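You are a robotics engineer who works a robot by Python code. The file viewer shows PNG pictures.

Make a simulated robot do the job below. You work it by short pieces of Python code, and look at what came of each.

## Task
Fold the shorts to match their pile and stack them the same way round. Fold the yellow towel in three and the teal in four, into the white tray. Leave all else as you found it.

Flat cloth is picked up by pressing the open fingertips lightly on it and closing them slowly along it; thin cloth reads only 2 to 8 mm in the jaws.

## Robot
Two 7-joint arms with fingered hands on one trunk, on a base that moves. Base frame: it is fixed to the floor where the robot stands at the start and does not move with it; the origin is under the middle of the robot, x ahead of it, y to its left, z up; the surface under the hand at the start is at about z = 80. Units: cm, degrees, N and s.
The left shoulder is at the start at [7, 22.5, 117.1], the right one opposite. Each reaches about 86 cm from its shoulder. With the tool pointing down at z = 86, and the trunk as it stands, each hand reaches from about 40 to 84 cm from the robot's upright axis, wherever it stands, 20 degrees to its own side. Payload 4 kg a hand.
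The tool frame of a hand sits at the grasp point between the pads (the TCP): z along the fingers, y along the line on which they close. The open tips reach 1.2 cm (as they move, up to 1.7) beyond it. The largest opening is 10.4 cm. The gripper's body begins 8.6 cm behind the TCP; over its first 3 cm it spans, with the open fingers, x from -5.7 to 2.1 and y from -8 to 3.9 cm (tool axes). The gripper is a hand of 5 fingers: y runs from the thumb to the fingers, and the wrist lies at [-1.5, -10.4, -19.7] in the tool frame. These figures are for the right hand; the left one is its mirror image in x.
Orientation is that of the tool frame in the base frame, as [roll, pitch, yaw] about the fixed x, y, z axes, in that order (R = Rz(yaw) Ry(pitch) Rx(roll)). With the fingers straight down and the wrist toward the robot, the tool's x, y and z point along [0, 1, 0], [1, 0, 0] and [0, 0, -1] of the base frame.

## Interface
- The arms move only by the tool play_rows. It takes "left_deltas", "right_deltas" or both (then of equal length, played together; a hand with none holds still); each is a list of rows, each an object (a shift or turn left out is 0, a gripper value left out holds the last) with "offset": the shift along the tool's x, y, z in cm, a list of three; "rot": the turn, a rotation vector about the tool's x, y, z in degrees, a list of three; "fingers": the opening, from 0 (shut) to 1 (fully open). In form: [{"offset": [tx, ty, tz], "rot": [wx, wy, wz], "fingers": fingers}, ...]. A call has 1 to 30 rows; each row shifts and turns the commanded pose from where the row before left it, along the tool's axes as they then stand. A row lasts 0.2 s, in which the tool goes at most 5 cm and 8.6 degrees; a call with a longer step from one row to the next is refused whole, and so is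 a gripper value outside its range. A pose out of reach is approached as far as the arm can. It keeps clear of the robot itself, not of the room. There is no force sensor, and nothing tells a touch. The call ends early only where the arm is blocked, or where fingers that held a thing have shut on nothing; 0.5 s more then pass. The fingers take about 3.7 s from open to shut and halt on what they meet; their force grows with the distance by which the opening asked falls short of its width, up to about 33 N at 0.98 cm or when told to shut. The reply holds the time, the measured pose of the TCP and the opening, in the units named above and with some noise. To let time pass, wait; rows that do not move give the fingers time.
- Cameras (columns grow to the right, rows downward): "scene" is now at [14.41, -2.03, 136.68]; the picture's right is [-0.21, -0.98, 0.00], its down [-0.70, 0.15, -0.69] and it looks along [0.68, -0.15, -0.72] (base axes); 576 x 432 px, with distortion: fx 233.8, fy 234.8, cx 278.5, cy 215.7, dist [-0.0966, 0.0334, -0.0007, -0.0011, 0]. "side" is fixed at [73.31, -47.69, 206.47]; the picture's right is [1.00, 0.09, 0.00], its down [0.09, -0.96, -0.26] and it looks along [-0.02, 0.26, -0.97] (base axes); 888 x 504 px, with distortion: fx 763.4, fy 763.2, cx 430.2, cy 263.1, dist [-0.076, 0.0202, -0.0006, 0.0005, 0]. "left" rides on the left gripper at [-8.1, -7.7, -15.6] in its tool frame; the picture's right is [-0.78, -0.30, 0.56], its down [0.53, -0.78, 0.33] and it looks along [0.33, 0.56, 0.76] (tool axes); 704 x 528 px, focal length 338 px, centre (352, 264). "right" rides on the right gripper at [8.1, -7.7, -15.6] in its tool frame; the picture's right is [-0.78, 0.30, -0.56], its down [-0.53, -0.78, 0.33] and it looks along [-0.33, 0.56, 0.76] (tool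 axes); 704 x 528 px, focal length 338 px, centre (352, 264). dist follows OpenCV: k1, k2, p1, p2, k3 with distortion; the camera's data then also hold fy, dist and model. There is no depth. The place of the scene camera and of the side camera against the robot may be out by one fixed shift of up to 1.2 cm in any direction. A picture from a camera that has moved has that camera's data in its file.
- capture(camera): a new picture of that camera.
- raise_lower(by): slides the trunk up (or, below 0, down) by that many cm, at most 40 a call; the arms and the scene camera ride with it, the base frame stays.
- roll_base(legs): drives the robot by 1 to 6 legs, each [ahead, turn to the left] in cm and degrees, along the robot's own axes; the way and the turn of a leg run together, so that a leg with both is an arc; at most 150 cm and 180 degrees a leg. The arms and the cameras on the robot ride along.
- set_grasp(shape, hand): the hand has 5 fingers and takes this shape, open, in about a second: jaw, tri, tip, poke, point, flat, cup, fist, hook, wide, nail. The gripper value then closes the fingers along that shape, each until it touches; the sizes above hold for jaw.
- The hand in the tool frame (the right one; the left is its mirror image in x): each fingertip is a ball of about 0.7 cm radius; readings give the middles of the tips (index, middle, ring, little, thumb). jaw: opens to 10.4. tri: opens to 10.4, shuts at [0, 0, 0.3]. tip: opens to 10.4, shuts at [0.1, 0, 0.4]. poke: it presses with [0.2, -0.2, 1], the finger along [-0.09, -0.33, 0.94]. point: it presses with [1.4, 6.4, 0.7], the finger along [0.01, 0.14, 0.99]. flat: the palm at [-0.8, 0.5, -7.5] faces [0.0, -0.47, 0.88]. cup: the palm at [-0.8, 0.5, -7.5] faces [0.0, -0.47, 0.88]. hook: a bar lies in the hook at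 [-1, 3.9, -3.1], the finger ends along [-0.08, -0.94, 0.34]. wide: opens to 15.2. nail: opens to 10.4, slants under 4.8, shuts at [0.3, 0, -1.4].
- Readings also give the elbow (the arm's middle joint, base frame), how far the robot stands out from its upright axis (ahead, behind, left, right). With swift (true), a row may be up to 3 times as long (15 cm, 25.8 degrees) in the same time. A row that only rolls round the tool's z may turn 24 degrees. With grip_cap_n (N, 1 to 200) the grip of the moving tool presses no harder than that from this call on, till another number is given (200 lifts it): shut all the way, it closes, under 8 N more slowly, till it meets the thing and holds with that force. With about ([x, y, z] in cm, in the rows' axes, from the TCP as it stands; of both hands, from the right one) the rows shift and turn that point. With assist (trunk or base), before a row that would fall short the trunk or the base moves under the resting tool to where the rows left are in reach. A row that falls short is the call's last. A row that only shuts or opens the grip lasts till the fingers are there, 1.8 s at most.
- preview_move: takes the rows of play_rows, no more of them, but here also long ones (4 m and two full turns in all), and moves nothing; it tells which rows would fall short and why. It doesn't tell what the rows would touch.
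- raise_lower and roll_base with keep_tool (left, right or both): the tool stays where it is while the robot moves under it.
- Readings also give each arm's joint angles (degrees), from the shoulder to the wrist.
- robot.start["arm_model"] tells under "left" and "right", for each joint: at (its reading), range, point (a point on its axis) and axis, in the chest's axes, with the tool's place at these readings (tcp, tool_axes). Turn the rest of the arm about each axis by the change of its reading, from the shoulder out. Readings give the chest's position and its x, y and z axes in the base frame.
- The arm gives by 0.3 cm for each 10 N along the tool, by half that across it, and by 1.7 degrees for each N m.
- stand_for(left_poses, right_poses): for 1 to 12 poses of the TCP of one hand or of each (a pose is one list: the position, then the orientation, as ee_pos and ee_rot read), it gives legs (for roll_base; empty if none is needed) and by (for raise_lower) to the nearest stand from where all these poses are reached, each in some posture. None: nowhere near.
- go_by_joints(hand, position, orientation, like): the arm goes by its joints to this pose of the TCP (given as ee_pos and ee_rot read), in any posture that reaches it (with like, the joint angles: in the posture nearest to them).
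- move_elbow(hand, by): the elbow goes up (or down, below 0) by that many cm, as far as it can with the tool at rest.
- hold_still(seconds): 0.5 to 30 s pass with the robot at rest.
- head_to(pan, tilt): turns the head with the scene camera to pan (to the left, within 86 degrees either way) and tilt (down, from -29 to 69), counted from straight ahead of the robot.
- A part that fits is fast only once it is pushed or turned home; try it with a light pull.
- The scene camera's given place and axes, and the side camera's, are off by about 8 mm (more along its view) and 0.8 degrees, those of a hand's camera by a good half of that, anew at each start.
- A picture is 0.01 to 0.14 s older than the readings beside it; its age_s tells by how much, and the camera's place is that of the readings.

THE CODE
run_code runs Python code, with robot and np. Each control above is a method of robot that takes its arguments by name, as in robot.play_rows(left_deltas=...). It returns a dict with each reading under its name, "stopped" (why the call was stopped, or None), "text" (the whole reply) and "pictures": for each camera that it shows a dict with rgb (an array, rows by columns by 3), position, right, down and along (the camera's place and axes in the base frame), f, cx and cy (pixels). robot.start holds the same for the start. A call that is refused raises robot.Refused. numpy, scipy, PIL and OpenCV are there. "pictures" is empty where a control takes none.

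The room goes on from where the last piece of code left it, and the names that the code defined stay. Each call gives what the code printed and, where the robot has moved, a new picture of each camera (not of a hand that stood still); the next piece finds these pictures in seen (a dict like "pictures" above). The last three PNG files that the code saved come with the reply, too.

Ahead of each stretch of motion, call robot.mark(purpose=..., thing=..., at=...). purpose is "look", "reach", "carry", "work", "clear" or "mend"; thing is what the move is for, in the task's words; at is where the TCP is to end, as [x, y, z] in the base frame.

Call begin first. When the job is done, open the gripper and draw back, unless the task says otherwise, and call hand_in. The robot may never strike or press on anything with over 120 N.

Request:
begin()

```text
The code runs in /workdir/runs/start0.
time: 0.0
left_ee_pos: [50.47, 11.47, 95.09]
left_ee_rot: [-180.0, 0.0, 90.0]
left_opening: 10.37
left_shape: jaw
left_fingertips: [[-0.58, 5.81, 0.26], [1.1, 5.91, 0.41], [2.8, 6.01, 0.01], [4.3, 5.69, -1.95], [0.06, -5.98, 0.21]]
left_joint angles: [48.9, 29.8, -46.8, 122.3, 30.2, -105.8, 56.3]
left_elbow: [30.0, 37.6, 98.8]
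right_ee_pos: [43.62, -27.46, 102.51]
right_ee_rot: [180.0, 0.0, 90.0]
right_opening: 10.37
right_shape: jaw
right_fingertips: [[0.55, 5.81, 0.21], [-1.07, 5.9, 0.41], [-2.78, 5.86, 0.08], [-4.29, 5.71, -1.89], [-0.06, -5.92, 0.18]]
right_joint angles: [38.9, 59.5, -17.4, 136.6, 58.4, -102.3, 48.4]
right_elbow: [19.3, -50.6, 104.8]
trunk travel left (down, up): [-66.6, 27.4]
robot x, y, heading: [-0.05, -0.13, 0.2]
stands out: [58.0, 27.0, 45.0, 59.0]
chest position: [0.02, -0.01, 117.05]
chest axes: [[1.0, 0.0001, -0.0001], [-0.0001, 1.0, 0.0001], [0.0001, -0.0001, 1.0]]
head pan, tilt: [-12.2, 46.1]
at 0 s; pictures: scene, right, left, side
```

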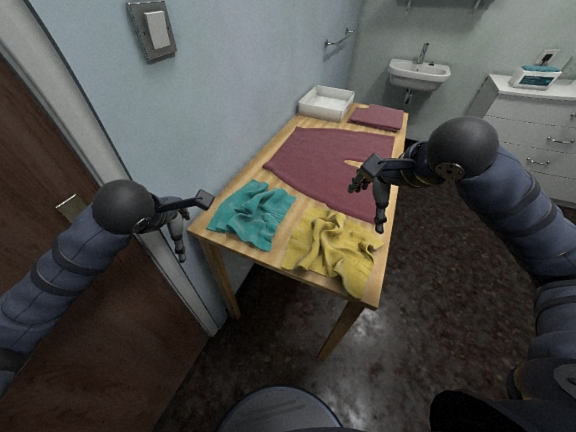

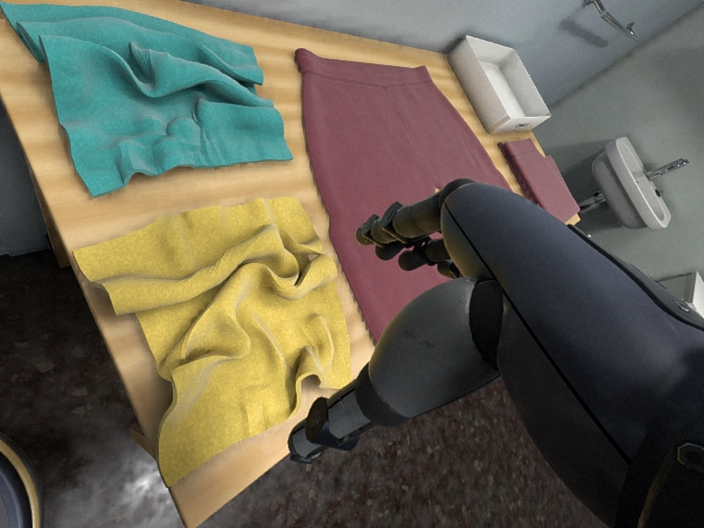

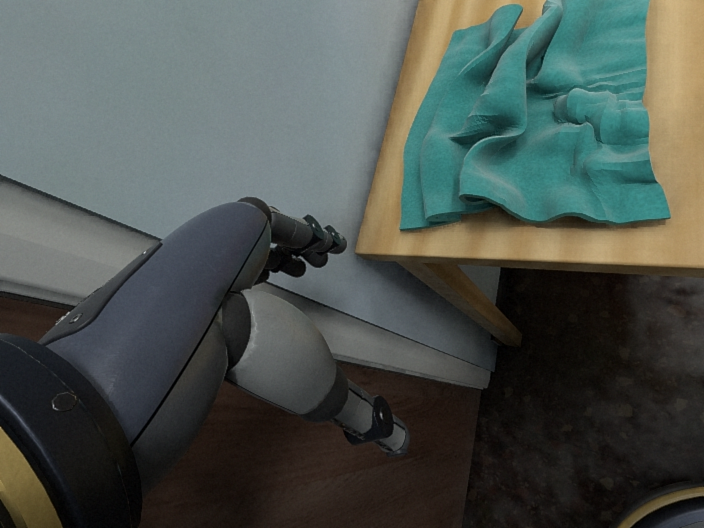

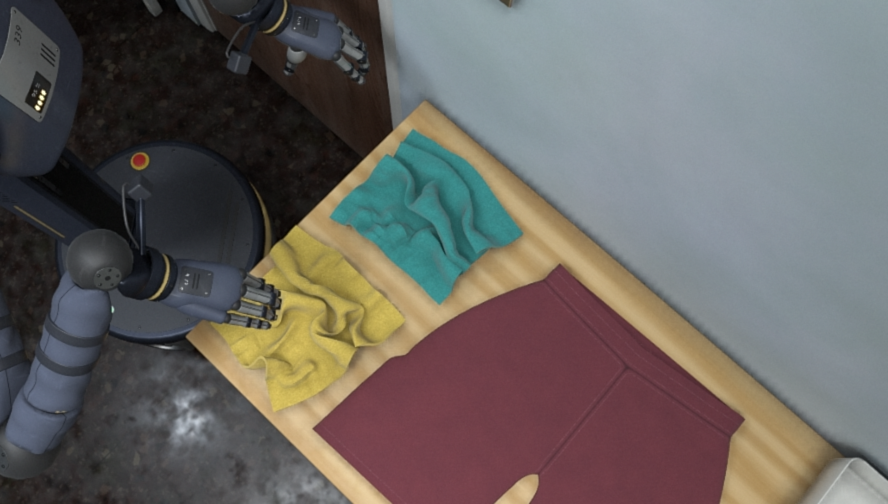

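```python
import numpy as np, cv2, json
from PIL import Image
print(robot.start.keys())
for k,p in robot.start['pictures'].items():
    print(k,{a:(b if a!='rgb' else b.shape) for a,b in p.items()})
print(robot.start['arm_model'])
P=robot.start['pictures']
im=Image.fromarray(P['scene']['rgb']).crop((170,60,450,330)).resize((1400,1350),Image.LANCZOS); im.save('a.png')
im=Image.fromarray(P['right']['rgb']).resize((1408,1056),Image.LANCZOS); im.save('b.png')
im=Image.fromarray(P['side']['rgb']).resize((1776,1008),Image.LANCZOS); im.save('c.png')
```

```text
dict_keys(['stopped', 'text', 'time', 'left_ee_pos', 'left_ee_rot', 'left_opening', 'left_shape', 'left_fingertips', 'left_joint angles', 'left_elbow', 'right_ee_pos', 'right_ee_rot', 'right_opening', 'right_shape', 'right_fingertips', 'right_joint angles', 'right_elbow', 'trunk travel left (down, up)', 'robot x, y, heading', 'stands out', 'chest position', 'chest axes', 'head pan, tilt', 'pictures', 'arm_model'])
scene {'position': array([ 14.41,  -2.03, 136.68]), 'right': array([-0.2104, -0.9776,  0.    ]), 'down': array([-0.7042,  0.1516, -0.6936]), 'along': array([ 0.6781, -0.1459, -0.7203]), 'f': 233.8, 'cx': 278.5, 'cy': 215.7, 'fy': 234.8, 'dist': array([-0.0966,  0.0334, -0.0007, -0.0011,  0.    ]), 'model': 'radial', 'age_s': 0.021, 'rgb': (432, 576, 3)}
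right {'position': array([ 35.84, -19.27, 118.09]), 'right': array([ 0.2965, -0.7762,  0.5564]), 'down': array([-0.7763, -0.5352, -0.333 ]), 'along': array([ 0.5563, -0.3333, -0.7612]), 'f': 337.9, 'cx': 352.0, 'cy': 264.0, 'age_s': 0.045, 'rgb': (528, 704, 3)}
left {'position': array([ 42.83,   3.33, 110.73]), 'right': array([-0.2958, -0.7764, -0.5565]), 'down': array([-0.7773,  0.5343, -0.3322]), 'along': array([ 0.5552,  0.3343, -0.7616]), 'f': 337.9, 'cx': 352.0, 'cy': 264.0, 'age_s': 0.04, 'rgb': (528, 704, 3)}
side {'position': array([ 73.31, -47.69, 206.47]), 'right': array([0.9957, 0.0926, 0.    ]), 'down': array([ 0.0895, -0.9618, -0.2587]), 'along': array([-0.024 ,  0.2576, -0.966 ]), 'f': 763.4, 'cx': 430.2, 'cy': 263.1, 'fy': 763.2, 'dist': array([-0.076 ,  0.0202, -0.0006,  0.0005,  0.    ]), 'model': 'radial', 'age_s': 0.036, 'rgb': (504, 888, 3)}
{'left': {'at': [48.9, 29.8, -46.82, 122.29, 30.19, -105.84, 56.35], 'range': [[-66.0, 170.0], [-23.0, 147.0], [-147.0, 147.0], [2.0, 144.0], [-164.0, 164.0], [-115.0, 115.0], [-172.0, 172.0]], 'point': [[6.98, 15.51, 0.01], [6.98, 22.51, 0.01], [13.46, 27.43, -5.64], [30.01, 37.64, -18.26], [34.49, 29.87, -13.58], [40.0, 12.99, -2.21], [43.31, 12.99, -6.6]], 'axis': [[0.0, -1.0, 0.0001], [0.6573, 0.0001, 0.7536], [-0.654, -0.4969, 0.5704], [-0.223, -0.5939, -0.773], [-0.2618, 0.8003, -0.5394], [-0.665, -0.5546, -0.5002], [-0.6014, 0.0005, 0.7989]], 'slides': [False, False, False, False, False, False, False], 'tcp': [50.44, 11.48, -21.94], 'tool_axes': [[-0.0001, 1.0, -0.0008], [1.0, 0.0001, -0.0005], [-0.0005, -0.0008, -1.0]]}, 'right': {'at': [38.95, 59.52, -17.43, 136.6, 58.39, -102.33, 48.39], 'range': [[-66.0, 170.0], [-23.0, 147.0], [-147.0, 147.0], [2.0, 144.0], [-164.0, 164.0], [-115.0, 115.0], [-172.0, 172.0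]], 'point': [[6.98, -15.49, 0.01], [6.98, -22.49, 0.01], [10.14, -31.02, -3.9], [19.32, -50.63, -12.21], [24.93, -44.34, -6.61], [33.14, -28.94, 5.21], [36.45, -28.94, 0.82]], 'axis': [[0.0, -1.0, 0.0001], [-0.7776, 0.0, -0.6287], [0.3189, -0.8618, -0.3944], [-0.284, -0.4839, 0.8277], [0.3895, 0.7306, 0.5608], [0.5973, -0.6639, 0.45], [0.6018, 0.0, -0.7987]], 'slides': [False, False, False, False, False, False, False], 'tcp': [43.59, -27.44, -14.51], 'tool_axes': [[-0.0001, 1.0, -0.0001], [1.0, 0.0001, 0.0], [0.0, -0.0001, -1.0]]}}
at 0 s; pictures: a.png, b.png, c.png
```

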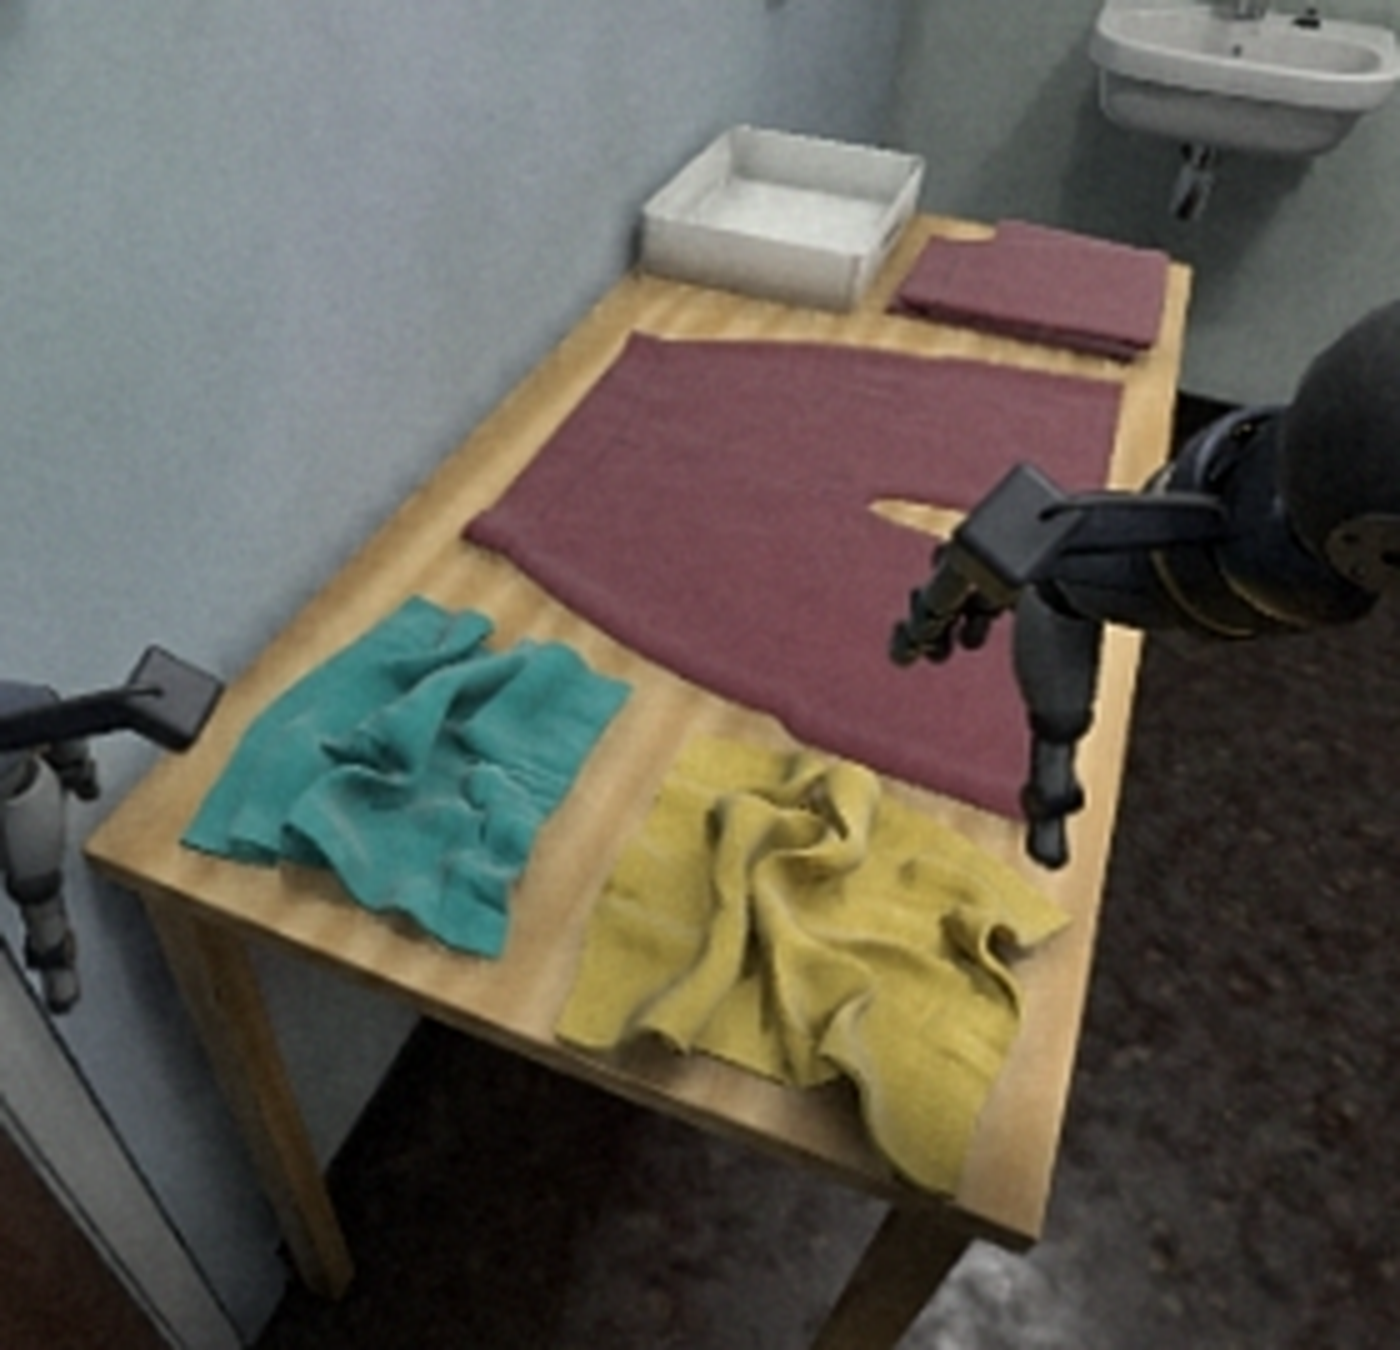

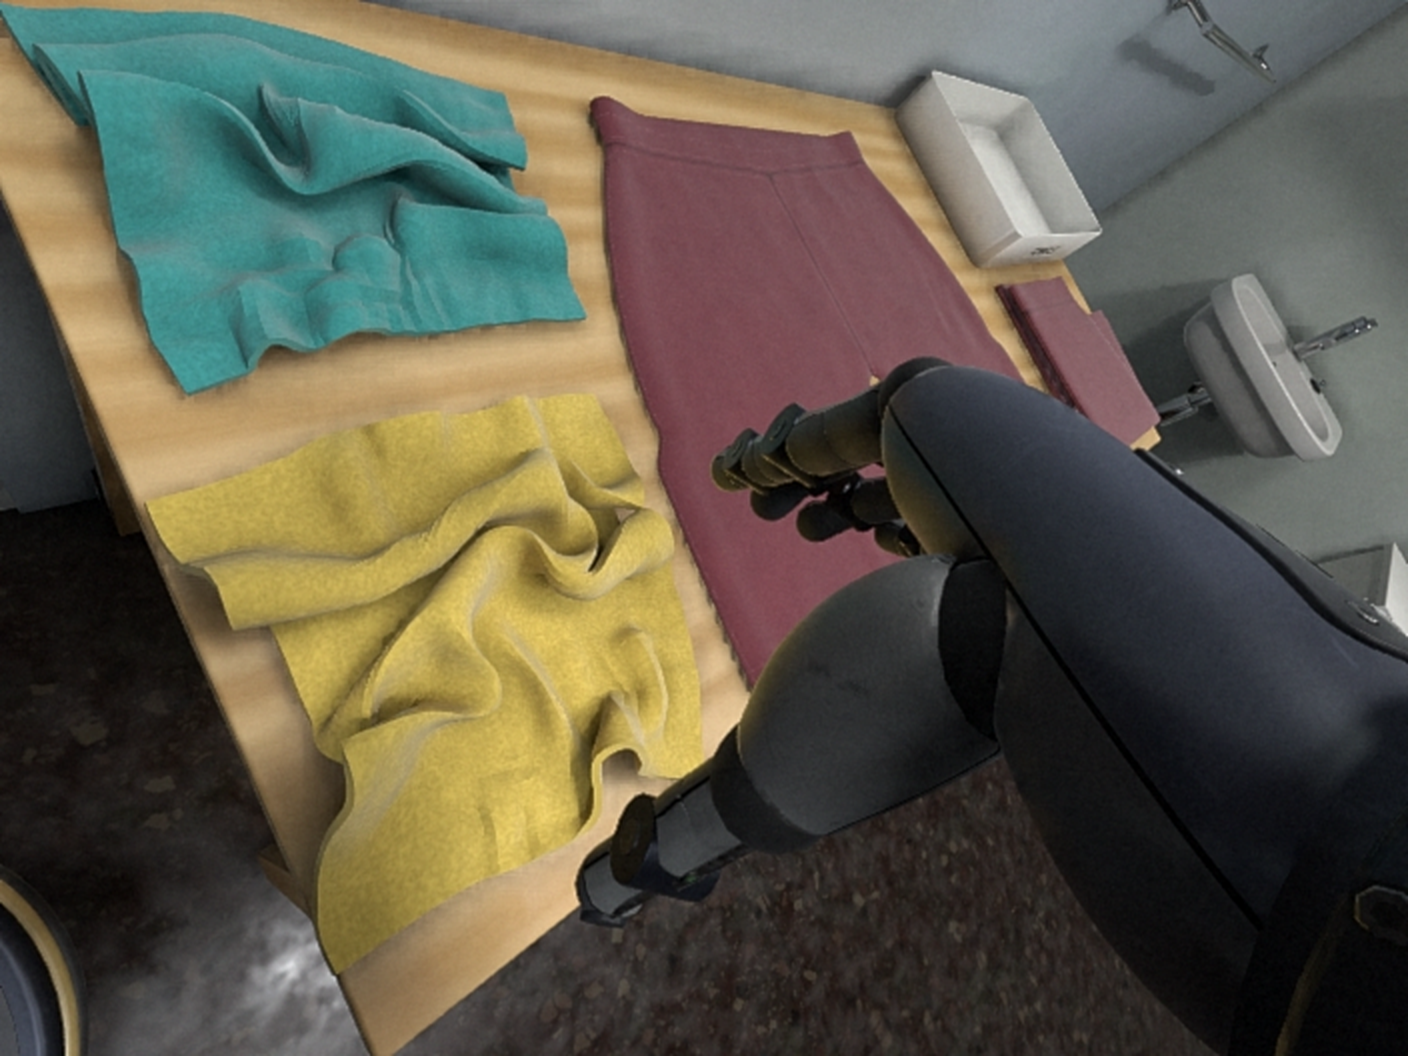

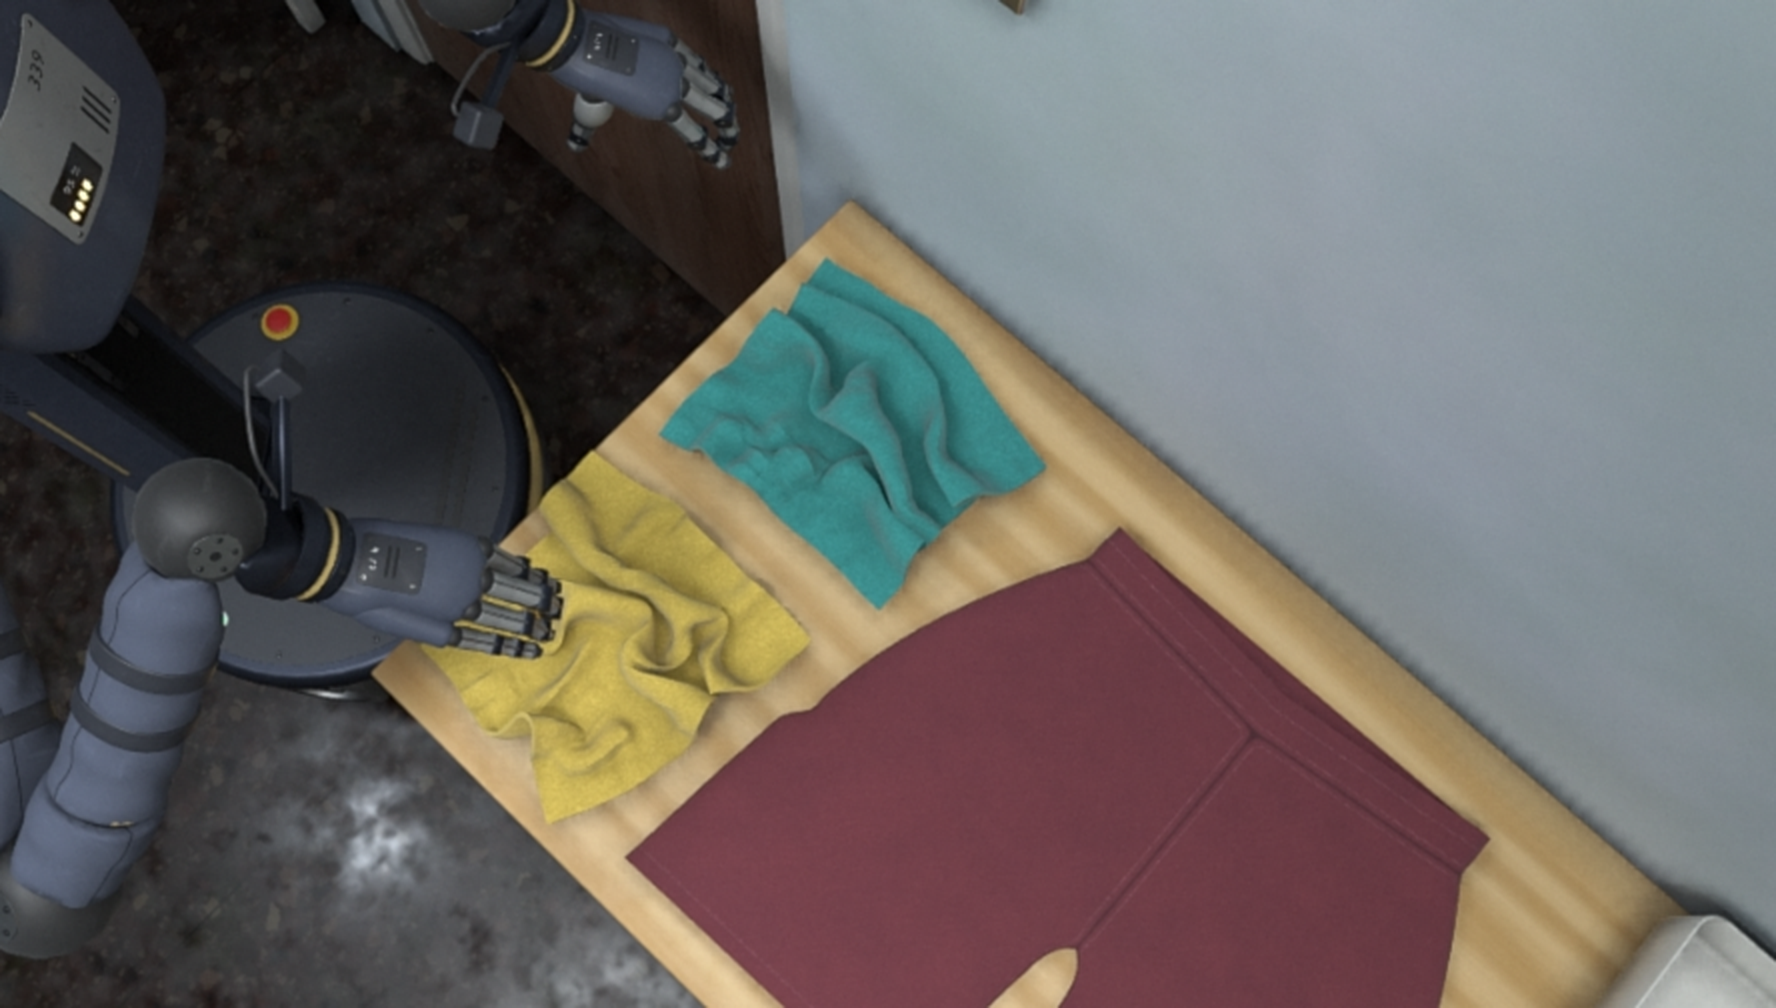

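```python
def KD(p):
    K=np.array([[p['f'],0,p['cx']],[0,p.get('fy',p['f']),p['cy']],[0,0,1.]])
    D=np.array(p.get('dist',np.zeros(5)),float)
    return K,D
def Rc(p): return np.array([p['right'],p['down'],p['along']],float)
def ray(p,u,v):
    K,D=KD(p)
    x=cv2.undistortPointsIter(np.array([[[u,v]]],float),K,D,None,None,(3,50,1e-9))[0,0]
    d=Rc(p).T@np.array([x[0],x[1],1.]); return np.array(p['position'],float),d/np.linalg.norm(d)
def onz(p,u,v,z):
    o,d=ray(p,u,v); return o+d*(z-o[2])/d[2]
def proj(p,X):
    X=np.asarray(X,float); sh=X.shape[:-1]
    c=(X.reshape(-1,3)-p['position'])@Rc(p).T
    K,D=KD(p)
    zz=np.where(c[:,2]>1e-3,c[:,2],np.nan)
    x=c[:,0]/zz;y=c[:,1]/zz;r2=x*x+y*y
    k=1+D[0]*r2+D[1]*r2**2+D[4]*r2**3
    xd=x*k+2*D[2]*x*y+D[3]*(r2+2*x*x); yd=y*k+D[2]*(r2+2*y*y)+2*D[3]*x*y
    return np.stack([K[0,0]*xd+K[0,2],K[1,1]*yd+K[1,2]],-1).reshape(sh+(2,))
def tri(obs):
    A=np.zeros((3,3));b=np.zeros(3);R=[]
    for p,u,v in obs:
        o,d=ray(p,u,v);M=np.eye(3)-np.outer(d,d);A+=M;b+=M@o;R.append((o,M))
    X=np.linalg.solve(A,b)
    return X.round(2),[round(float(np.linalg.norm(M@(X-o))),2) for o,M in R]
S,Rr,L,Sd=P['scene'],P['right'],P['left'],P['side']
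def sa(x,y): return (S,170+x/5-.5,60+y/5-.5)
def rb(x,y): return (Rr,x/2-.5,y/2-.5)
def sc(x,y): return (Sd,x/2-.5,y/2-.5)
print('table wall-near',tri([sa(85,850),sc(851,200),(L,356,253)]))
print('table front-near',tri([sa(1040,1236),sc(373,672)]))
print('teal c1',tri([sa(182,842),sc(827,259),(L,400,229)]))
print('teal c2',tri([sa(500,957),sc(660,435),(L,670,217),rb(187,392)]))
print('teal c3',tri([sa(633,685),sc(880,609),rb(586,318)]))
print('teal c4',tri([sa(416,596),sc(1046,467),rb(505,93)]))
print('yel c1',tri([sa(556,1035),sc(594,451),rb(146,502)]))
print('yel c2',tri([sa(686,733),sc(809,640),rb(594,394)]))
print('yel c3',tri([sa(1072,920),sc(551,824)]))
print('yel c4',tri([sa(955,1195),rb(336,973)]))
print('shorts w1',tri([sa(466,527),sc(1119,528),rb(598,97)]))
print('shorts w2',tri([sa(635,332),sc(1489,838),rb(850,131)]))
print('crotch',tri([sa(870,507),sc(1075,949),rb(872,377)]))
print('tray a',tri([sa(642,210),rb(933,71),sc(1700,918)]))
print('tray b',tri([sa(862,256),rb(1020,236)]))
print('tray c',tri([sa(924,157),rb(1101,231)]))
print('tray d',tri([sa(738,127),rb(1025,95)]))
print('pile',tri([sa(932,237),rb(1061,277)]),tri([sa(1000,221),rb(1101,311)]))
```

```text
table wall-near (array([66.34, 16.07, 80.94]), [0.62, 0.18, 0.79])
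table front-near (array([ 31.04, -30.47,  81.66]), [0.21, 0.21])
teal c1 (array([64.79,  9.75, 81.96]), [0.62, 0.11, 0.7])
teal c2 (array([52.  , -7.62, 82.16]), [0.64, 0.42, 0.29, 0.58])
teal c3 (array([ 72.47, -21.  ,  82.05]), [0.82, 0.38, 0.78])
teal c4 (array([85.39, -7.44, 82.48]), [0.69, 0.43, 0.73])
yel c1 (array([46.59, -9.67, 82.25]), [0.43, 0.34, 0.62])
yel c2 (array([ 67.08, -23.86,  81.96]), [1.1, 0.72, 0.6])
yel c3 (array([ 47.8 , -41.35,  82.26]), [0.25, 0.25])
yel c4 (array([ 32.93, -25.88,  84.76]), [0.19, 0.19])
shorts w1 (array([ 91.78, -12.44,  83.51]), [0.86, 0.52, 0.83])
shorts w2 (array([123.46, -35.04,  82.74]), [1.15, 0.91, 1.16])
crotch (array([ 90.58, -46.91,  81.6 ]), [0.93, 0.52, 0.76])
tray a (array([137.62, -39.95,  89.23]), [1.66, 1.26, 1.43])
tray b (array([142.84, -67.9 ,  81.42]), [0.71, 0.71])
tray c (array([183.44, -96.05,  78.77]), [0.82, 0.82])
tray d (array([170.54, -60.59,  87.35]), [1.65, 1.65])
pile (array([167.81, -91.32,  73.05]), [0.6, 0.6]) (array([ 182.18, -111.43,   69.22]), [0.26, 0.26])
at 0 s; pictures: none, as the robot has not moved
```

```python
from scipy.spatial.transform import Rotation as Rot
def Rm(rpy): return Rot.from_euler('xyz',rpy,degrees=True).as_matrix()
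def tips(r,h):
    return np.array(r[h+'_ee_pos'])+np.array(r[h+'_fingertips'])@Rm(r[h+'_ee_rot']).T
def zoom(p,u,v,w=40,s=8,marks=None,h=None):
    h=h or w
    im=p['rgb']
    M=np.array([[s,0,-(u-w)*s],[0,s,-(v-h)*s]],float)
    o=cv2.warpAffine(im,M,(2*w*s,2*h*s),flags=cv2.INTER_CUBIC)
    st=10 if w<70 else 20
    for x in range(int(np.ceil((u-w)/st)*st),int(u+w),st):
        X=int((x-u+w)*s);cv2.line(o,(X,0),(X,8),(255,255,0),1);cv2.putText(o,str(x),(X-12,20),0,.4,(255,255,0),1)
    for y in range(int(np.ceil((v-h)/st)*st),int(v+h),st):
        Y=int((y-v+h)*s);cv2.line(o,(0,Y),(8,Y),(255,255,0),1);cv2.putText(o,str(y),(10,Y+4),0,.4,(255,255,0),1)
    if marks is not None:
        for m in marks:
            if np.all(np.isfinite(m)): cv2.circle(o,(int((m[0]-u+w)*s),int((m[1]-v+h)*s)),3,(255,0,0),-1)
    return o
def save(n,a): Image.fromarray(a).save(n)
st=robot.start
tl,tr=tips(st,'left'),tips(st,'right')
T=np.vstack([tl,tr])
for k in P: print(k,proj(P[k],T).round(1).tolist())
save('a.png',np.vstack([np.hstack([zoom(Sd,330,55,50,7,proj(Sd,T)),zoom(Sd,240,300,50,7,proj(Sd,T))]),np.hstack([zoom(S,190,230,50,7,proj(S,T)),zoom(S,365,200,50,7,proj(S,T))])]))
save('b.png',np.vstack([np.hstack([zoom(L,310,250,50,7,proj(L,T)),zoom(L,385,430,50,7,proj(L,T))]),np.hstack([zoom(Rr,390,240,50,7,proj(Rr,T)),zoom(Rr,310,440,50,7,proj(Rr,T))])]))
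```

```text
scene [[191.1, 221.8], [184.4, 223.0], [176.9, 222.7], [167.8, 219.0], [185.8, 262.6], [353.6, 195.3], [359.8, 194.7], [366.9, 192.7], [375.6, 185.5], [382.1, 234.2]]
right [[-186.0, -167.0], [-221.9, -192.8], [-268.4, -235.0], [-358.1, -330.2], [-595.7, -164.0], [369.9, 245.6], [386.7, 259.0], [408.1, 271.3], [444.9, 275.7], [313.2, 440.0]]
left [[336.7, 246.7], [318.7, 260.1], [296.2, 270.3], [260.0, 276.8], [394.2, 443.5], [nan, nan], [nan, nan], [nan, nan], [nan, nan], [nan, nan]]
side [[359.2, 84.5], [361.1, 75.8], [362.7, 65.4], [360.9, 50.9], [288.0, 75.2], [274.2, 297.5], [273.5, 309.2], [271.0, 320.7], [265.4, 328.8], [191.7, 294.0]]
at 0 s; pictures: a.png, b.png
```

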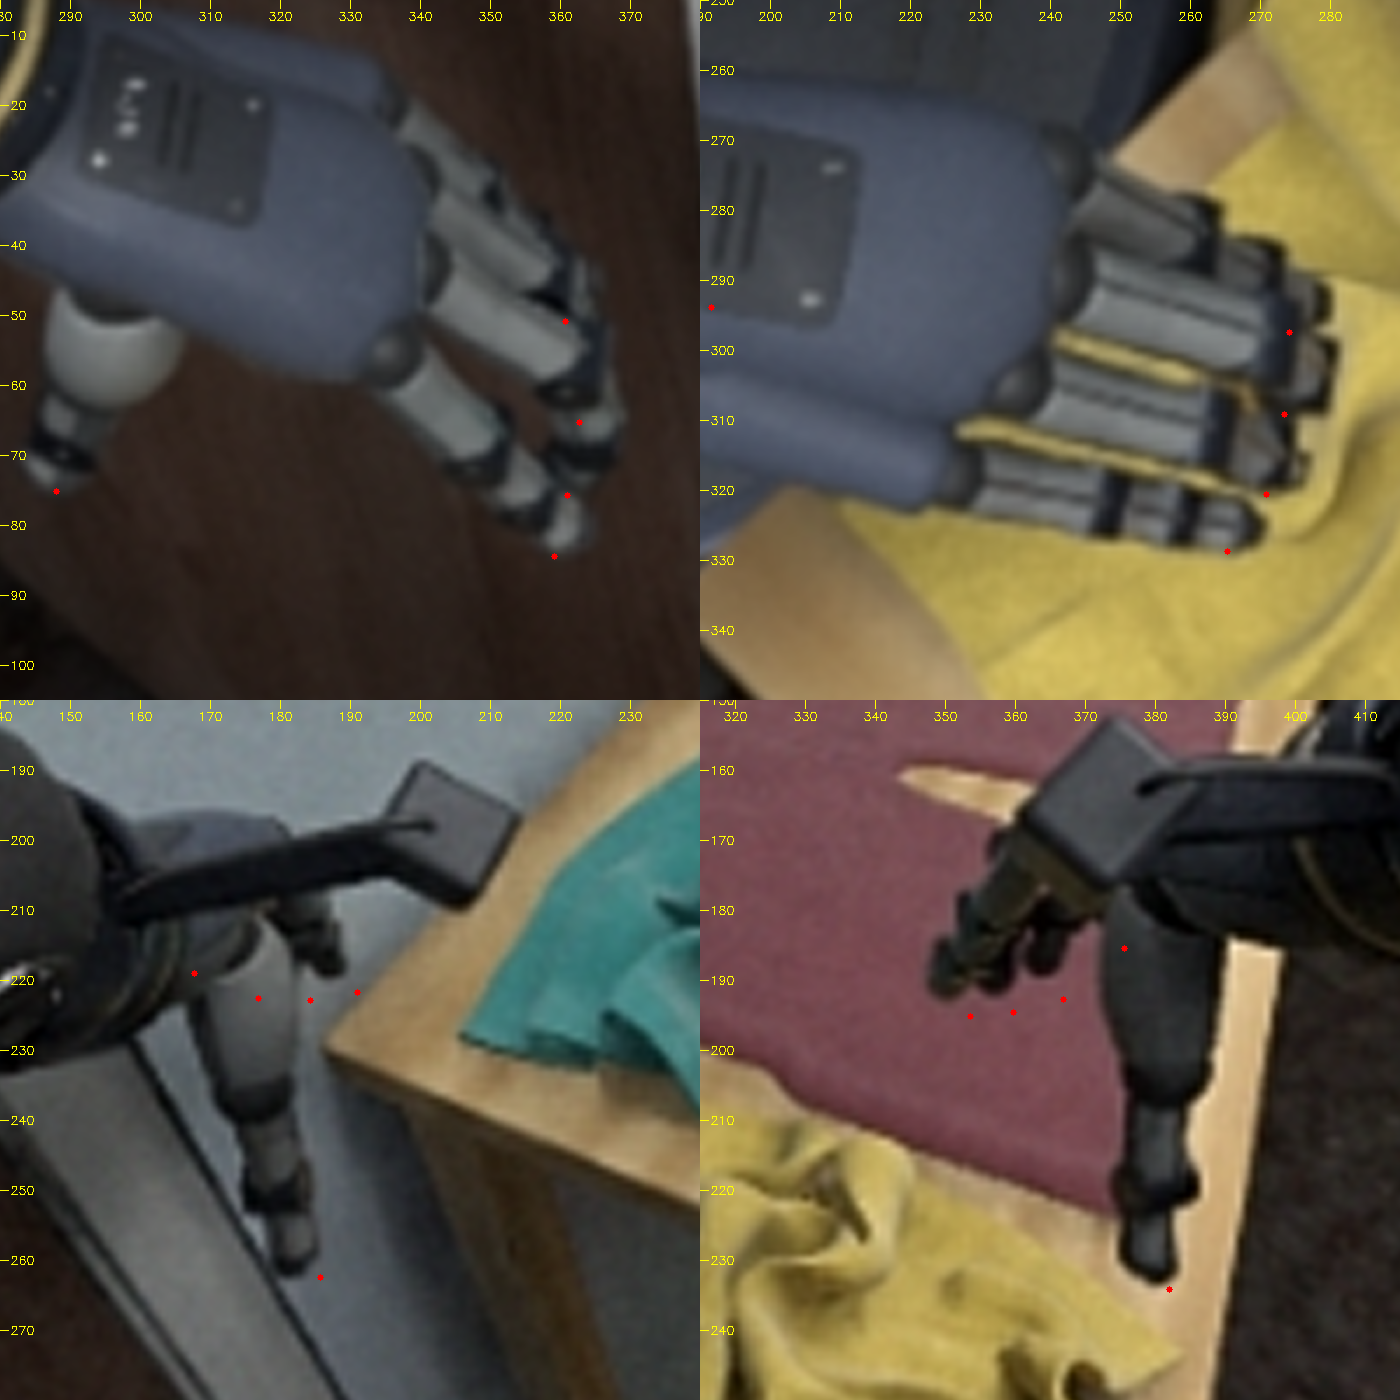

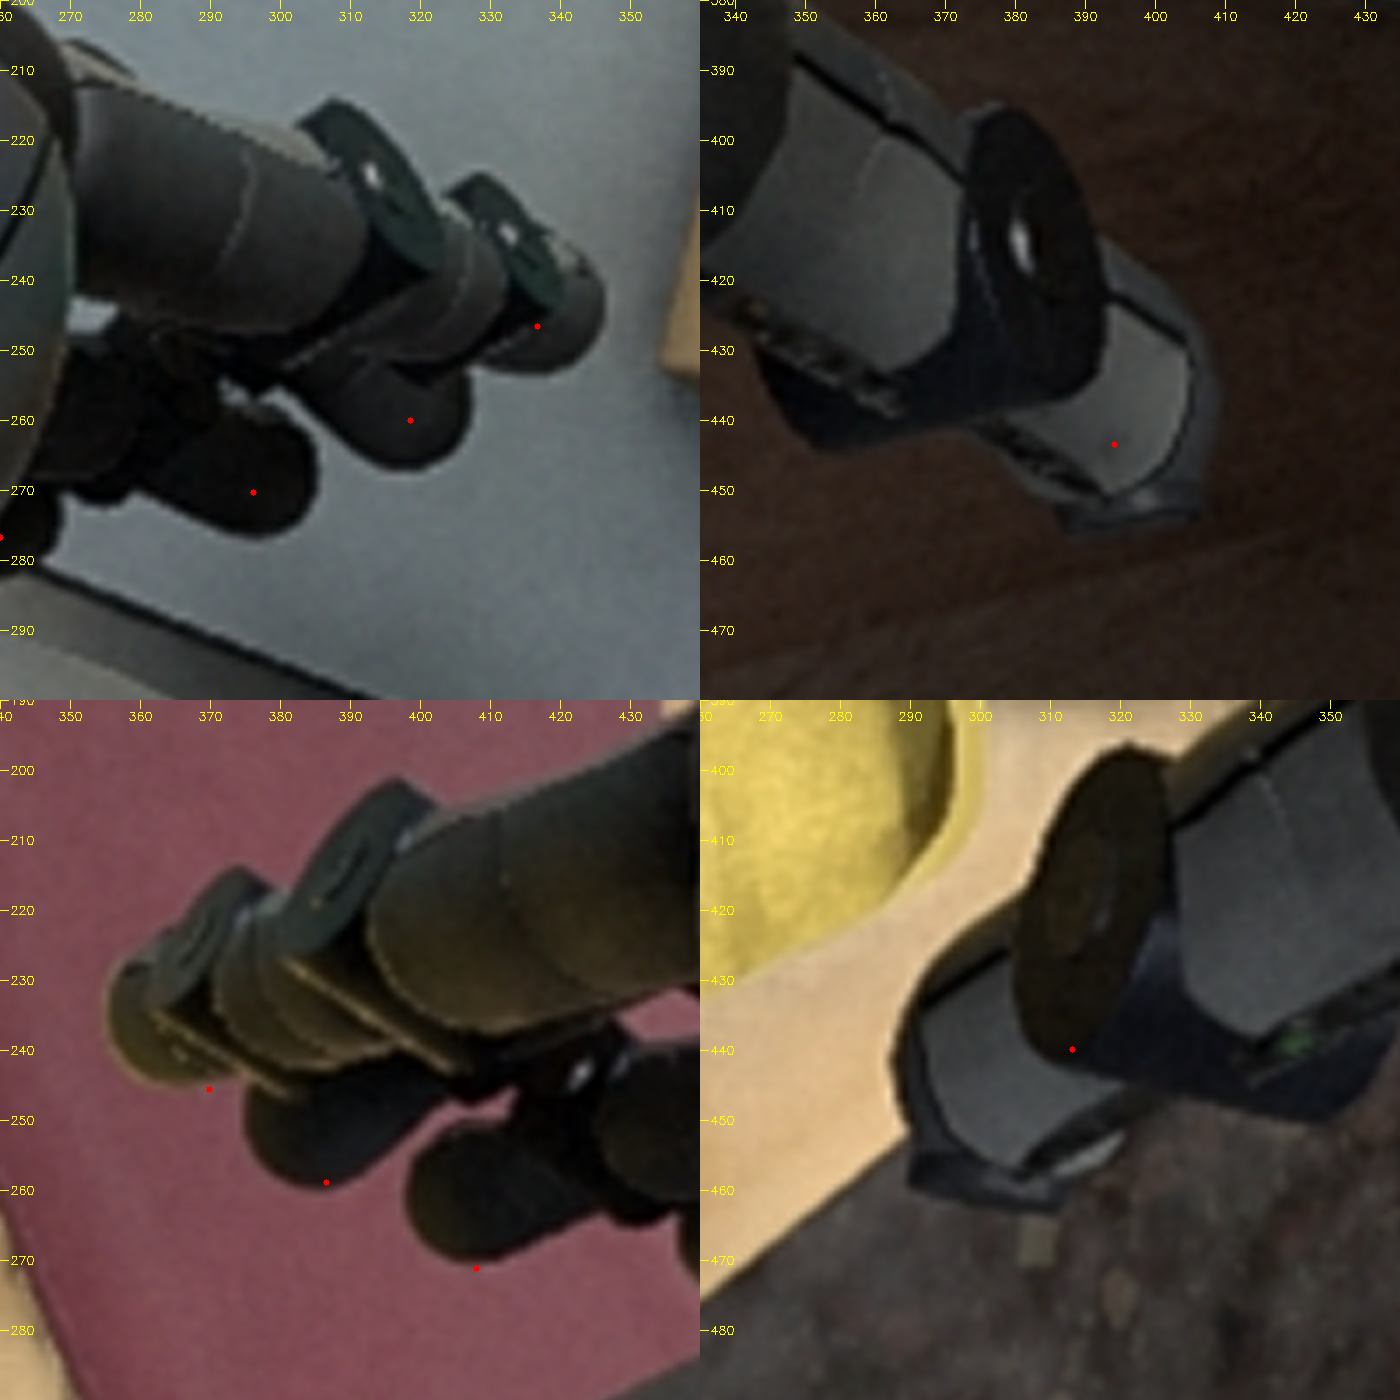

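```python
from scipy.optimize import least_squares
CORR={k:np.zeros(6) for k in P}
def fix(p,k,c=None):
    c=CORR[k] if c is None else c
    R=Rc(p); q=dict(p)
    q['position']=np.array(p['position'])+R.T@c[:3]
    R2=Rot.from_rotvec(c[3:],degrees=True).as_matrix()@R
    q['right'],q['down'],q['along']=R2
    return q
nm={id(S):'scene',id(Rr):'right',id(L):'left',id(Sd):'side'}
def sa(x,y): return (S,170+(x+.5)/5-.5,60+(y+.5)/5-.5)
def rb(x,y): return (Rr,(x+.5)/2-.5,(y+.5)/2-.5)
def sc(x,y): return (Sd,(x+.5)/2-.5,(y+.5)/2-.5)
pts={'tw':[(S,186.5,229.2),sc(851,200),(L,355,252.5)],
'tf':[sa(1040,1236),sc(373,672)],
't1':[(S,205.6,228.4),sc(827,259),(L,400,229)],
't2':[sa(500,957),sc(660,435),(L,670,217),rb(187,392)],
't3':[sa(633,685),sc(880,609),rb(586,318)],
't4':[sa(416,596),sc(1046,467),rb(505,93)],
'y1':[sa(556,1035),sc(594,451),rb(146,502)],
'y2':[sa(686,733),sc(809,640),rb(594,394)],
'y3':[(S,384,244),sc(551,824)],
'w2':[sa(635,332),sc(1489,838),rb(850,131)],
'cr':[(S,343.3,160.8),sc(1075,949),rb(872,377)],
'ta':[sa(642,210),rb(933,71),sc(1700,918)],
'tc':[sa(924,157),rb(1101,231)],'td':[sa(738,127),rb(1025,95)],'p1':[sa(932,237),rb(1061,277)],'p2':[sa(1000,221),rb(1101,311)]}
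known=[(tl[0],L,336.5,243.5),(tl[1],L,318,257.5),(tl[2],L,295.5,267.5),(tl[4],L,394,437),
(tr[0],Rr,365.5,235),(tr[1],Rr,385.5,249.5),(tr[2],Rr,408,260),(tr[4],Rr,304,440),
(tl[0],S,186.5,216.5),(tl[4],S,182,259),(tr[0],S,350.5,189.5),(tr[1],S,357,189),(tr[2],S,364,186),(tr[4],S,379,229.5),
(tl[0],Sd,360,80),(tl[4],Sd,288,71),(tr[0],Sd,276,292.5),(tr[3],Sd,266,325)]
cams=['scene','side','left','right']
def BA(pts,known,extra=None):
    names=list(pts)
    x0=np.concatenate([np.concatenate([CORR[k] for k in cams])]+[tri([(fix(p,nm[id(p)]),u,v) for p,u,v in pts[n]])[0] for n in names])
    def res(x):
        C={k:x[6*i:6*i+6] for i,k in enumerate(cams)}; r=[]; cache={}
        def F(p):
            if id(p) not in cache: cache[id(p)]=fix(p,nm[id(p)],C[nm[id(p)]])
            return cache[id(p)]
        for k in cams:
            s=(.9,.6) if k in('scene','side') else (.35,.4)
            r+=list(C[k][:3]/s[0])+list(C[k][3:]/s[1])
        X={n:x[24+3*i:27+3*i] for i,n in enumerate(names)}
        for n in names:
            for p,u,v in pts[n]: r+=list((proj(F(p),X[n])-[u,v])/(.6 if nm[id(p)]=='scene' else 1.))
        for Xk,p,u,v in known:
            k=nm[id(p)]; d=np.linalg.norm(Xk-p['position']); r+=list((proj(F(p),Xk)-[u,v])/np.hypot(.8,.15*p['f']/d))
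        if extra: r+=extra(X)
        return np.array(r)
    s=least_squares(res,x0,loss='soft_l1')
    for i,k in enumerate(cams): CORR[k]=s.x[6*i:6*i+6]; print(k,CORR[k].round(2))
    X={n:s.x[24+3*i:27+3*i] for i,n in enumerate(names)}
    for n in names: print(n,X[n].round(2),[ (proj(fix(p,nm[id(p)]),X[n])-[u,v]).round(1).tolist() for p,u,v in pts[n]])
    return X
X=BA(pts,known,lambda X:[(X['tw'][2]-X['tf'][2])/.2,(X['ta'][2]-X['tc'][2])/.3,(X['ta'][2]-X['td'][2])/.3,(X['cr'][2]-X['tf'][2]-.5)/.3])
```

```text
scene [ 0.6   0.17  0.38  1.05 -0.19 -0.39]
side [-0.09 -0.24 -0.19  0.41 -0.02  0.2 ]
left [-0.03  0.16 -0.14  0.05 -0.21  0.16]
right [ 0.12  0.48  1.05  0.37 -0.35 -0.23]
tw [66.35 15.96 79.71] [[-0.3, 0.2], [0.2, 0.2], [0.2, -0.2]]
tf [ 30.31 -31.26  79.66] [[-0.1, 0.1], [-0.0, 0.2]]
t1 [64.81  9.62 80.51] [[0.1, -0.2], [0.1, -0.1], [0.1, 0.3]]
t2 [52.03 -8.23 80.58] [[-0.2, 0.2], [-0.0, -0.5], [-0.0, -0.3], [0.1, 0.3]]
t3 [ 72.47 -21.86  80.44] [[0.1, 0.3], [-0.1, 0.5], [-0.1, -0.6]]
t4 [85.55 -8.24 80.88] [[-0.3, -0.2], [-0.2, 0.8], [-0.3, -0.1]]
y1 [ 46.5  -10.26  80.54] [[-0.2, -0.1], [0.0, -0.3], [0.1, 0.3]]
y2 [ 66.87 -24.98  80.59] [[2.8, -0.0], [0.3, -0.2], [-0.4, -0.1]]
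y3 [ 47.23 -42.3   79.97] [[-0.2, -0.1], [-0.3, 0.2]]
w2 [124.14 -36.23  80.68] [[-0.5, -0.2], [-0.0, -0.1], [0.3, 0.6]]
cr [ 90.68 -48.06  79.94] [[0.4, -0.4], [-0.4, 0.1], [-0.5, -0.8]]
ta [138.42 -41.42  87.12] [[0.7, 0.3], [0.6, 0.5], [0.4, -1.1]]
tc [148.65 -79.44  87.1 ] [[-0.1, 0.2], [0.3, -0.1]]
td [162.88 -59.59  87.16] [[-1.6, 0.1], [0.7, 0.6]]
p1 [134.85 -74.76  83.32] [[0.1, -0.0], [-0.2, -0.1]]
p2 [138.83 -85.83  82.9 ] [[0.3, -0.0], [-0.3, -0.3]]
at 0 s; pictures: none, as the robot has not moved
```

```python
ZT=79.8
O=X['tf'].copy();O[2]=0
ev=(X['tw']-X['tf']);ev[2]=0;W=np.linalg.norm(ev);ev/=W
eu=np.array([ev[1],-ev[0],0]);ez=np.array([0,0,1.])
RT=np.array([eu,ev,ez]).T
HEAD=np.degrees(np.arctan2(ev[1],ev[0]));print(W,HEAD)
def B(t): return O+np.asarray(t,float)@RT.T
def Tt(b): return (np.asarray(b,float)-O)@RT
def ortho(p,k,u0,u1,v0,v1,z=ZT,s=10,grid=5,marks=None,gain=1.):
    q=fix(p,k)
    uu,vv=np.meshgrid(u0+(np.arange(int((u1-u0)*s)))/s,v1-(np.arange(int((v1-v0)*s)))/s)
    px=proj(q,B(np.stack([uu,vv,np.full_like(uu,z)],-1)))
    px=np.nan_to_num(px,nan=-10).astype(np.float32)
    o=cv2.remap(p['rgb'],px[...,0],px[...,1],cv2.INTER_CUBIC)
    o=np.clip(o*float(gain),0,255).astype(np.uint8)
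    if grid:
        for u in np.arange(np.ceil(u0/grid)*grid,u1,grid):
            cv2.putText(o,'%g'%u,(int((u-u0)*s)-8,12),0,.4,(255,255,255),1)
            for v in np.arange(np.ceil(v0/grid)*grid,v1,grid):
                cv2.drawMarker(o,(int(round((u-u0)*s)),int(round((v1-v)*s))),(255,255,255),cv2.MARKER_CROSS,5,1)
        for v in np.arange(np.ceil(v0/grid)*grid,v1,grid): cv2.putText(o,'%g'%v,(2,int((v1-v)*s)+4),0,.4,(255,255,255),1)
    if marks is not None:
        for m in marks: cv2.circle(o,(int(round((m[0]-u0)*s)),int(round((v1-m[1])*s))),3,(255,0,0),-1)
    return o
for n in X: print(n,Tt(X[n]).round(1))
print('robot',Tt([0,0,0]))
save('a.png',ortho(Sd,'side',-5,130,-10,65,80.3,12))
save('b.png',ortho(S,'scene',-5,130,-10,65,80.3,12))
save('c.png',zoom(Rr,535,175,60,10))
```

```text
59.40627985084294 52.64769240241588
tw [ 0.  59.4 79.7]
tf [ 0.   0.  79.7]
t1 [ 2.6 53.4 80.5]
t2 [ 3.3 31.5 80.6]
t3 [27.8 33.1 80.4]
t4 [29.9 51.8 80.9]
y1 [ 0.1 26.5 80.5]
y2 [25.2 27.2 80.6]
y3 [20.1  1.5 80. ]
w2 [77.6 53.  80.7]
cr [58.2 23.3 79.9]
ta [92.1 57.5 87.1]
tc [123.3  33.5  87.1]
td [122.6  57.9  87.2]
p1 [109.5  28.9  83.3]
p2 [119.4  22.5  82.9]
robot [-43.05883545   6.4647346    0.        ]
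at 0 s; pictures: a.png, b.png, c.png
```

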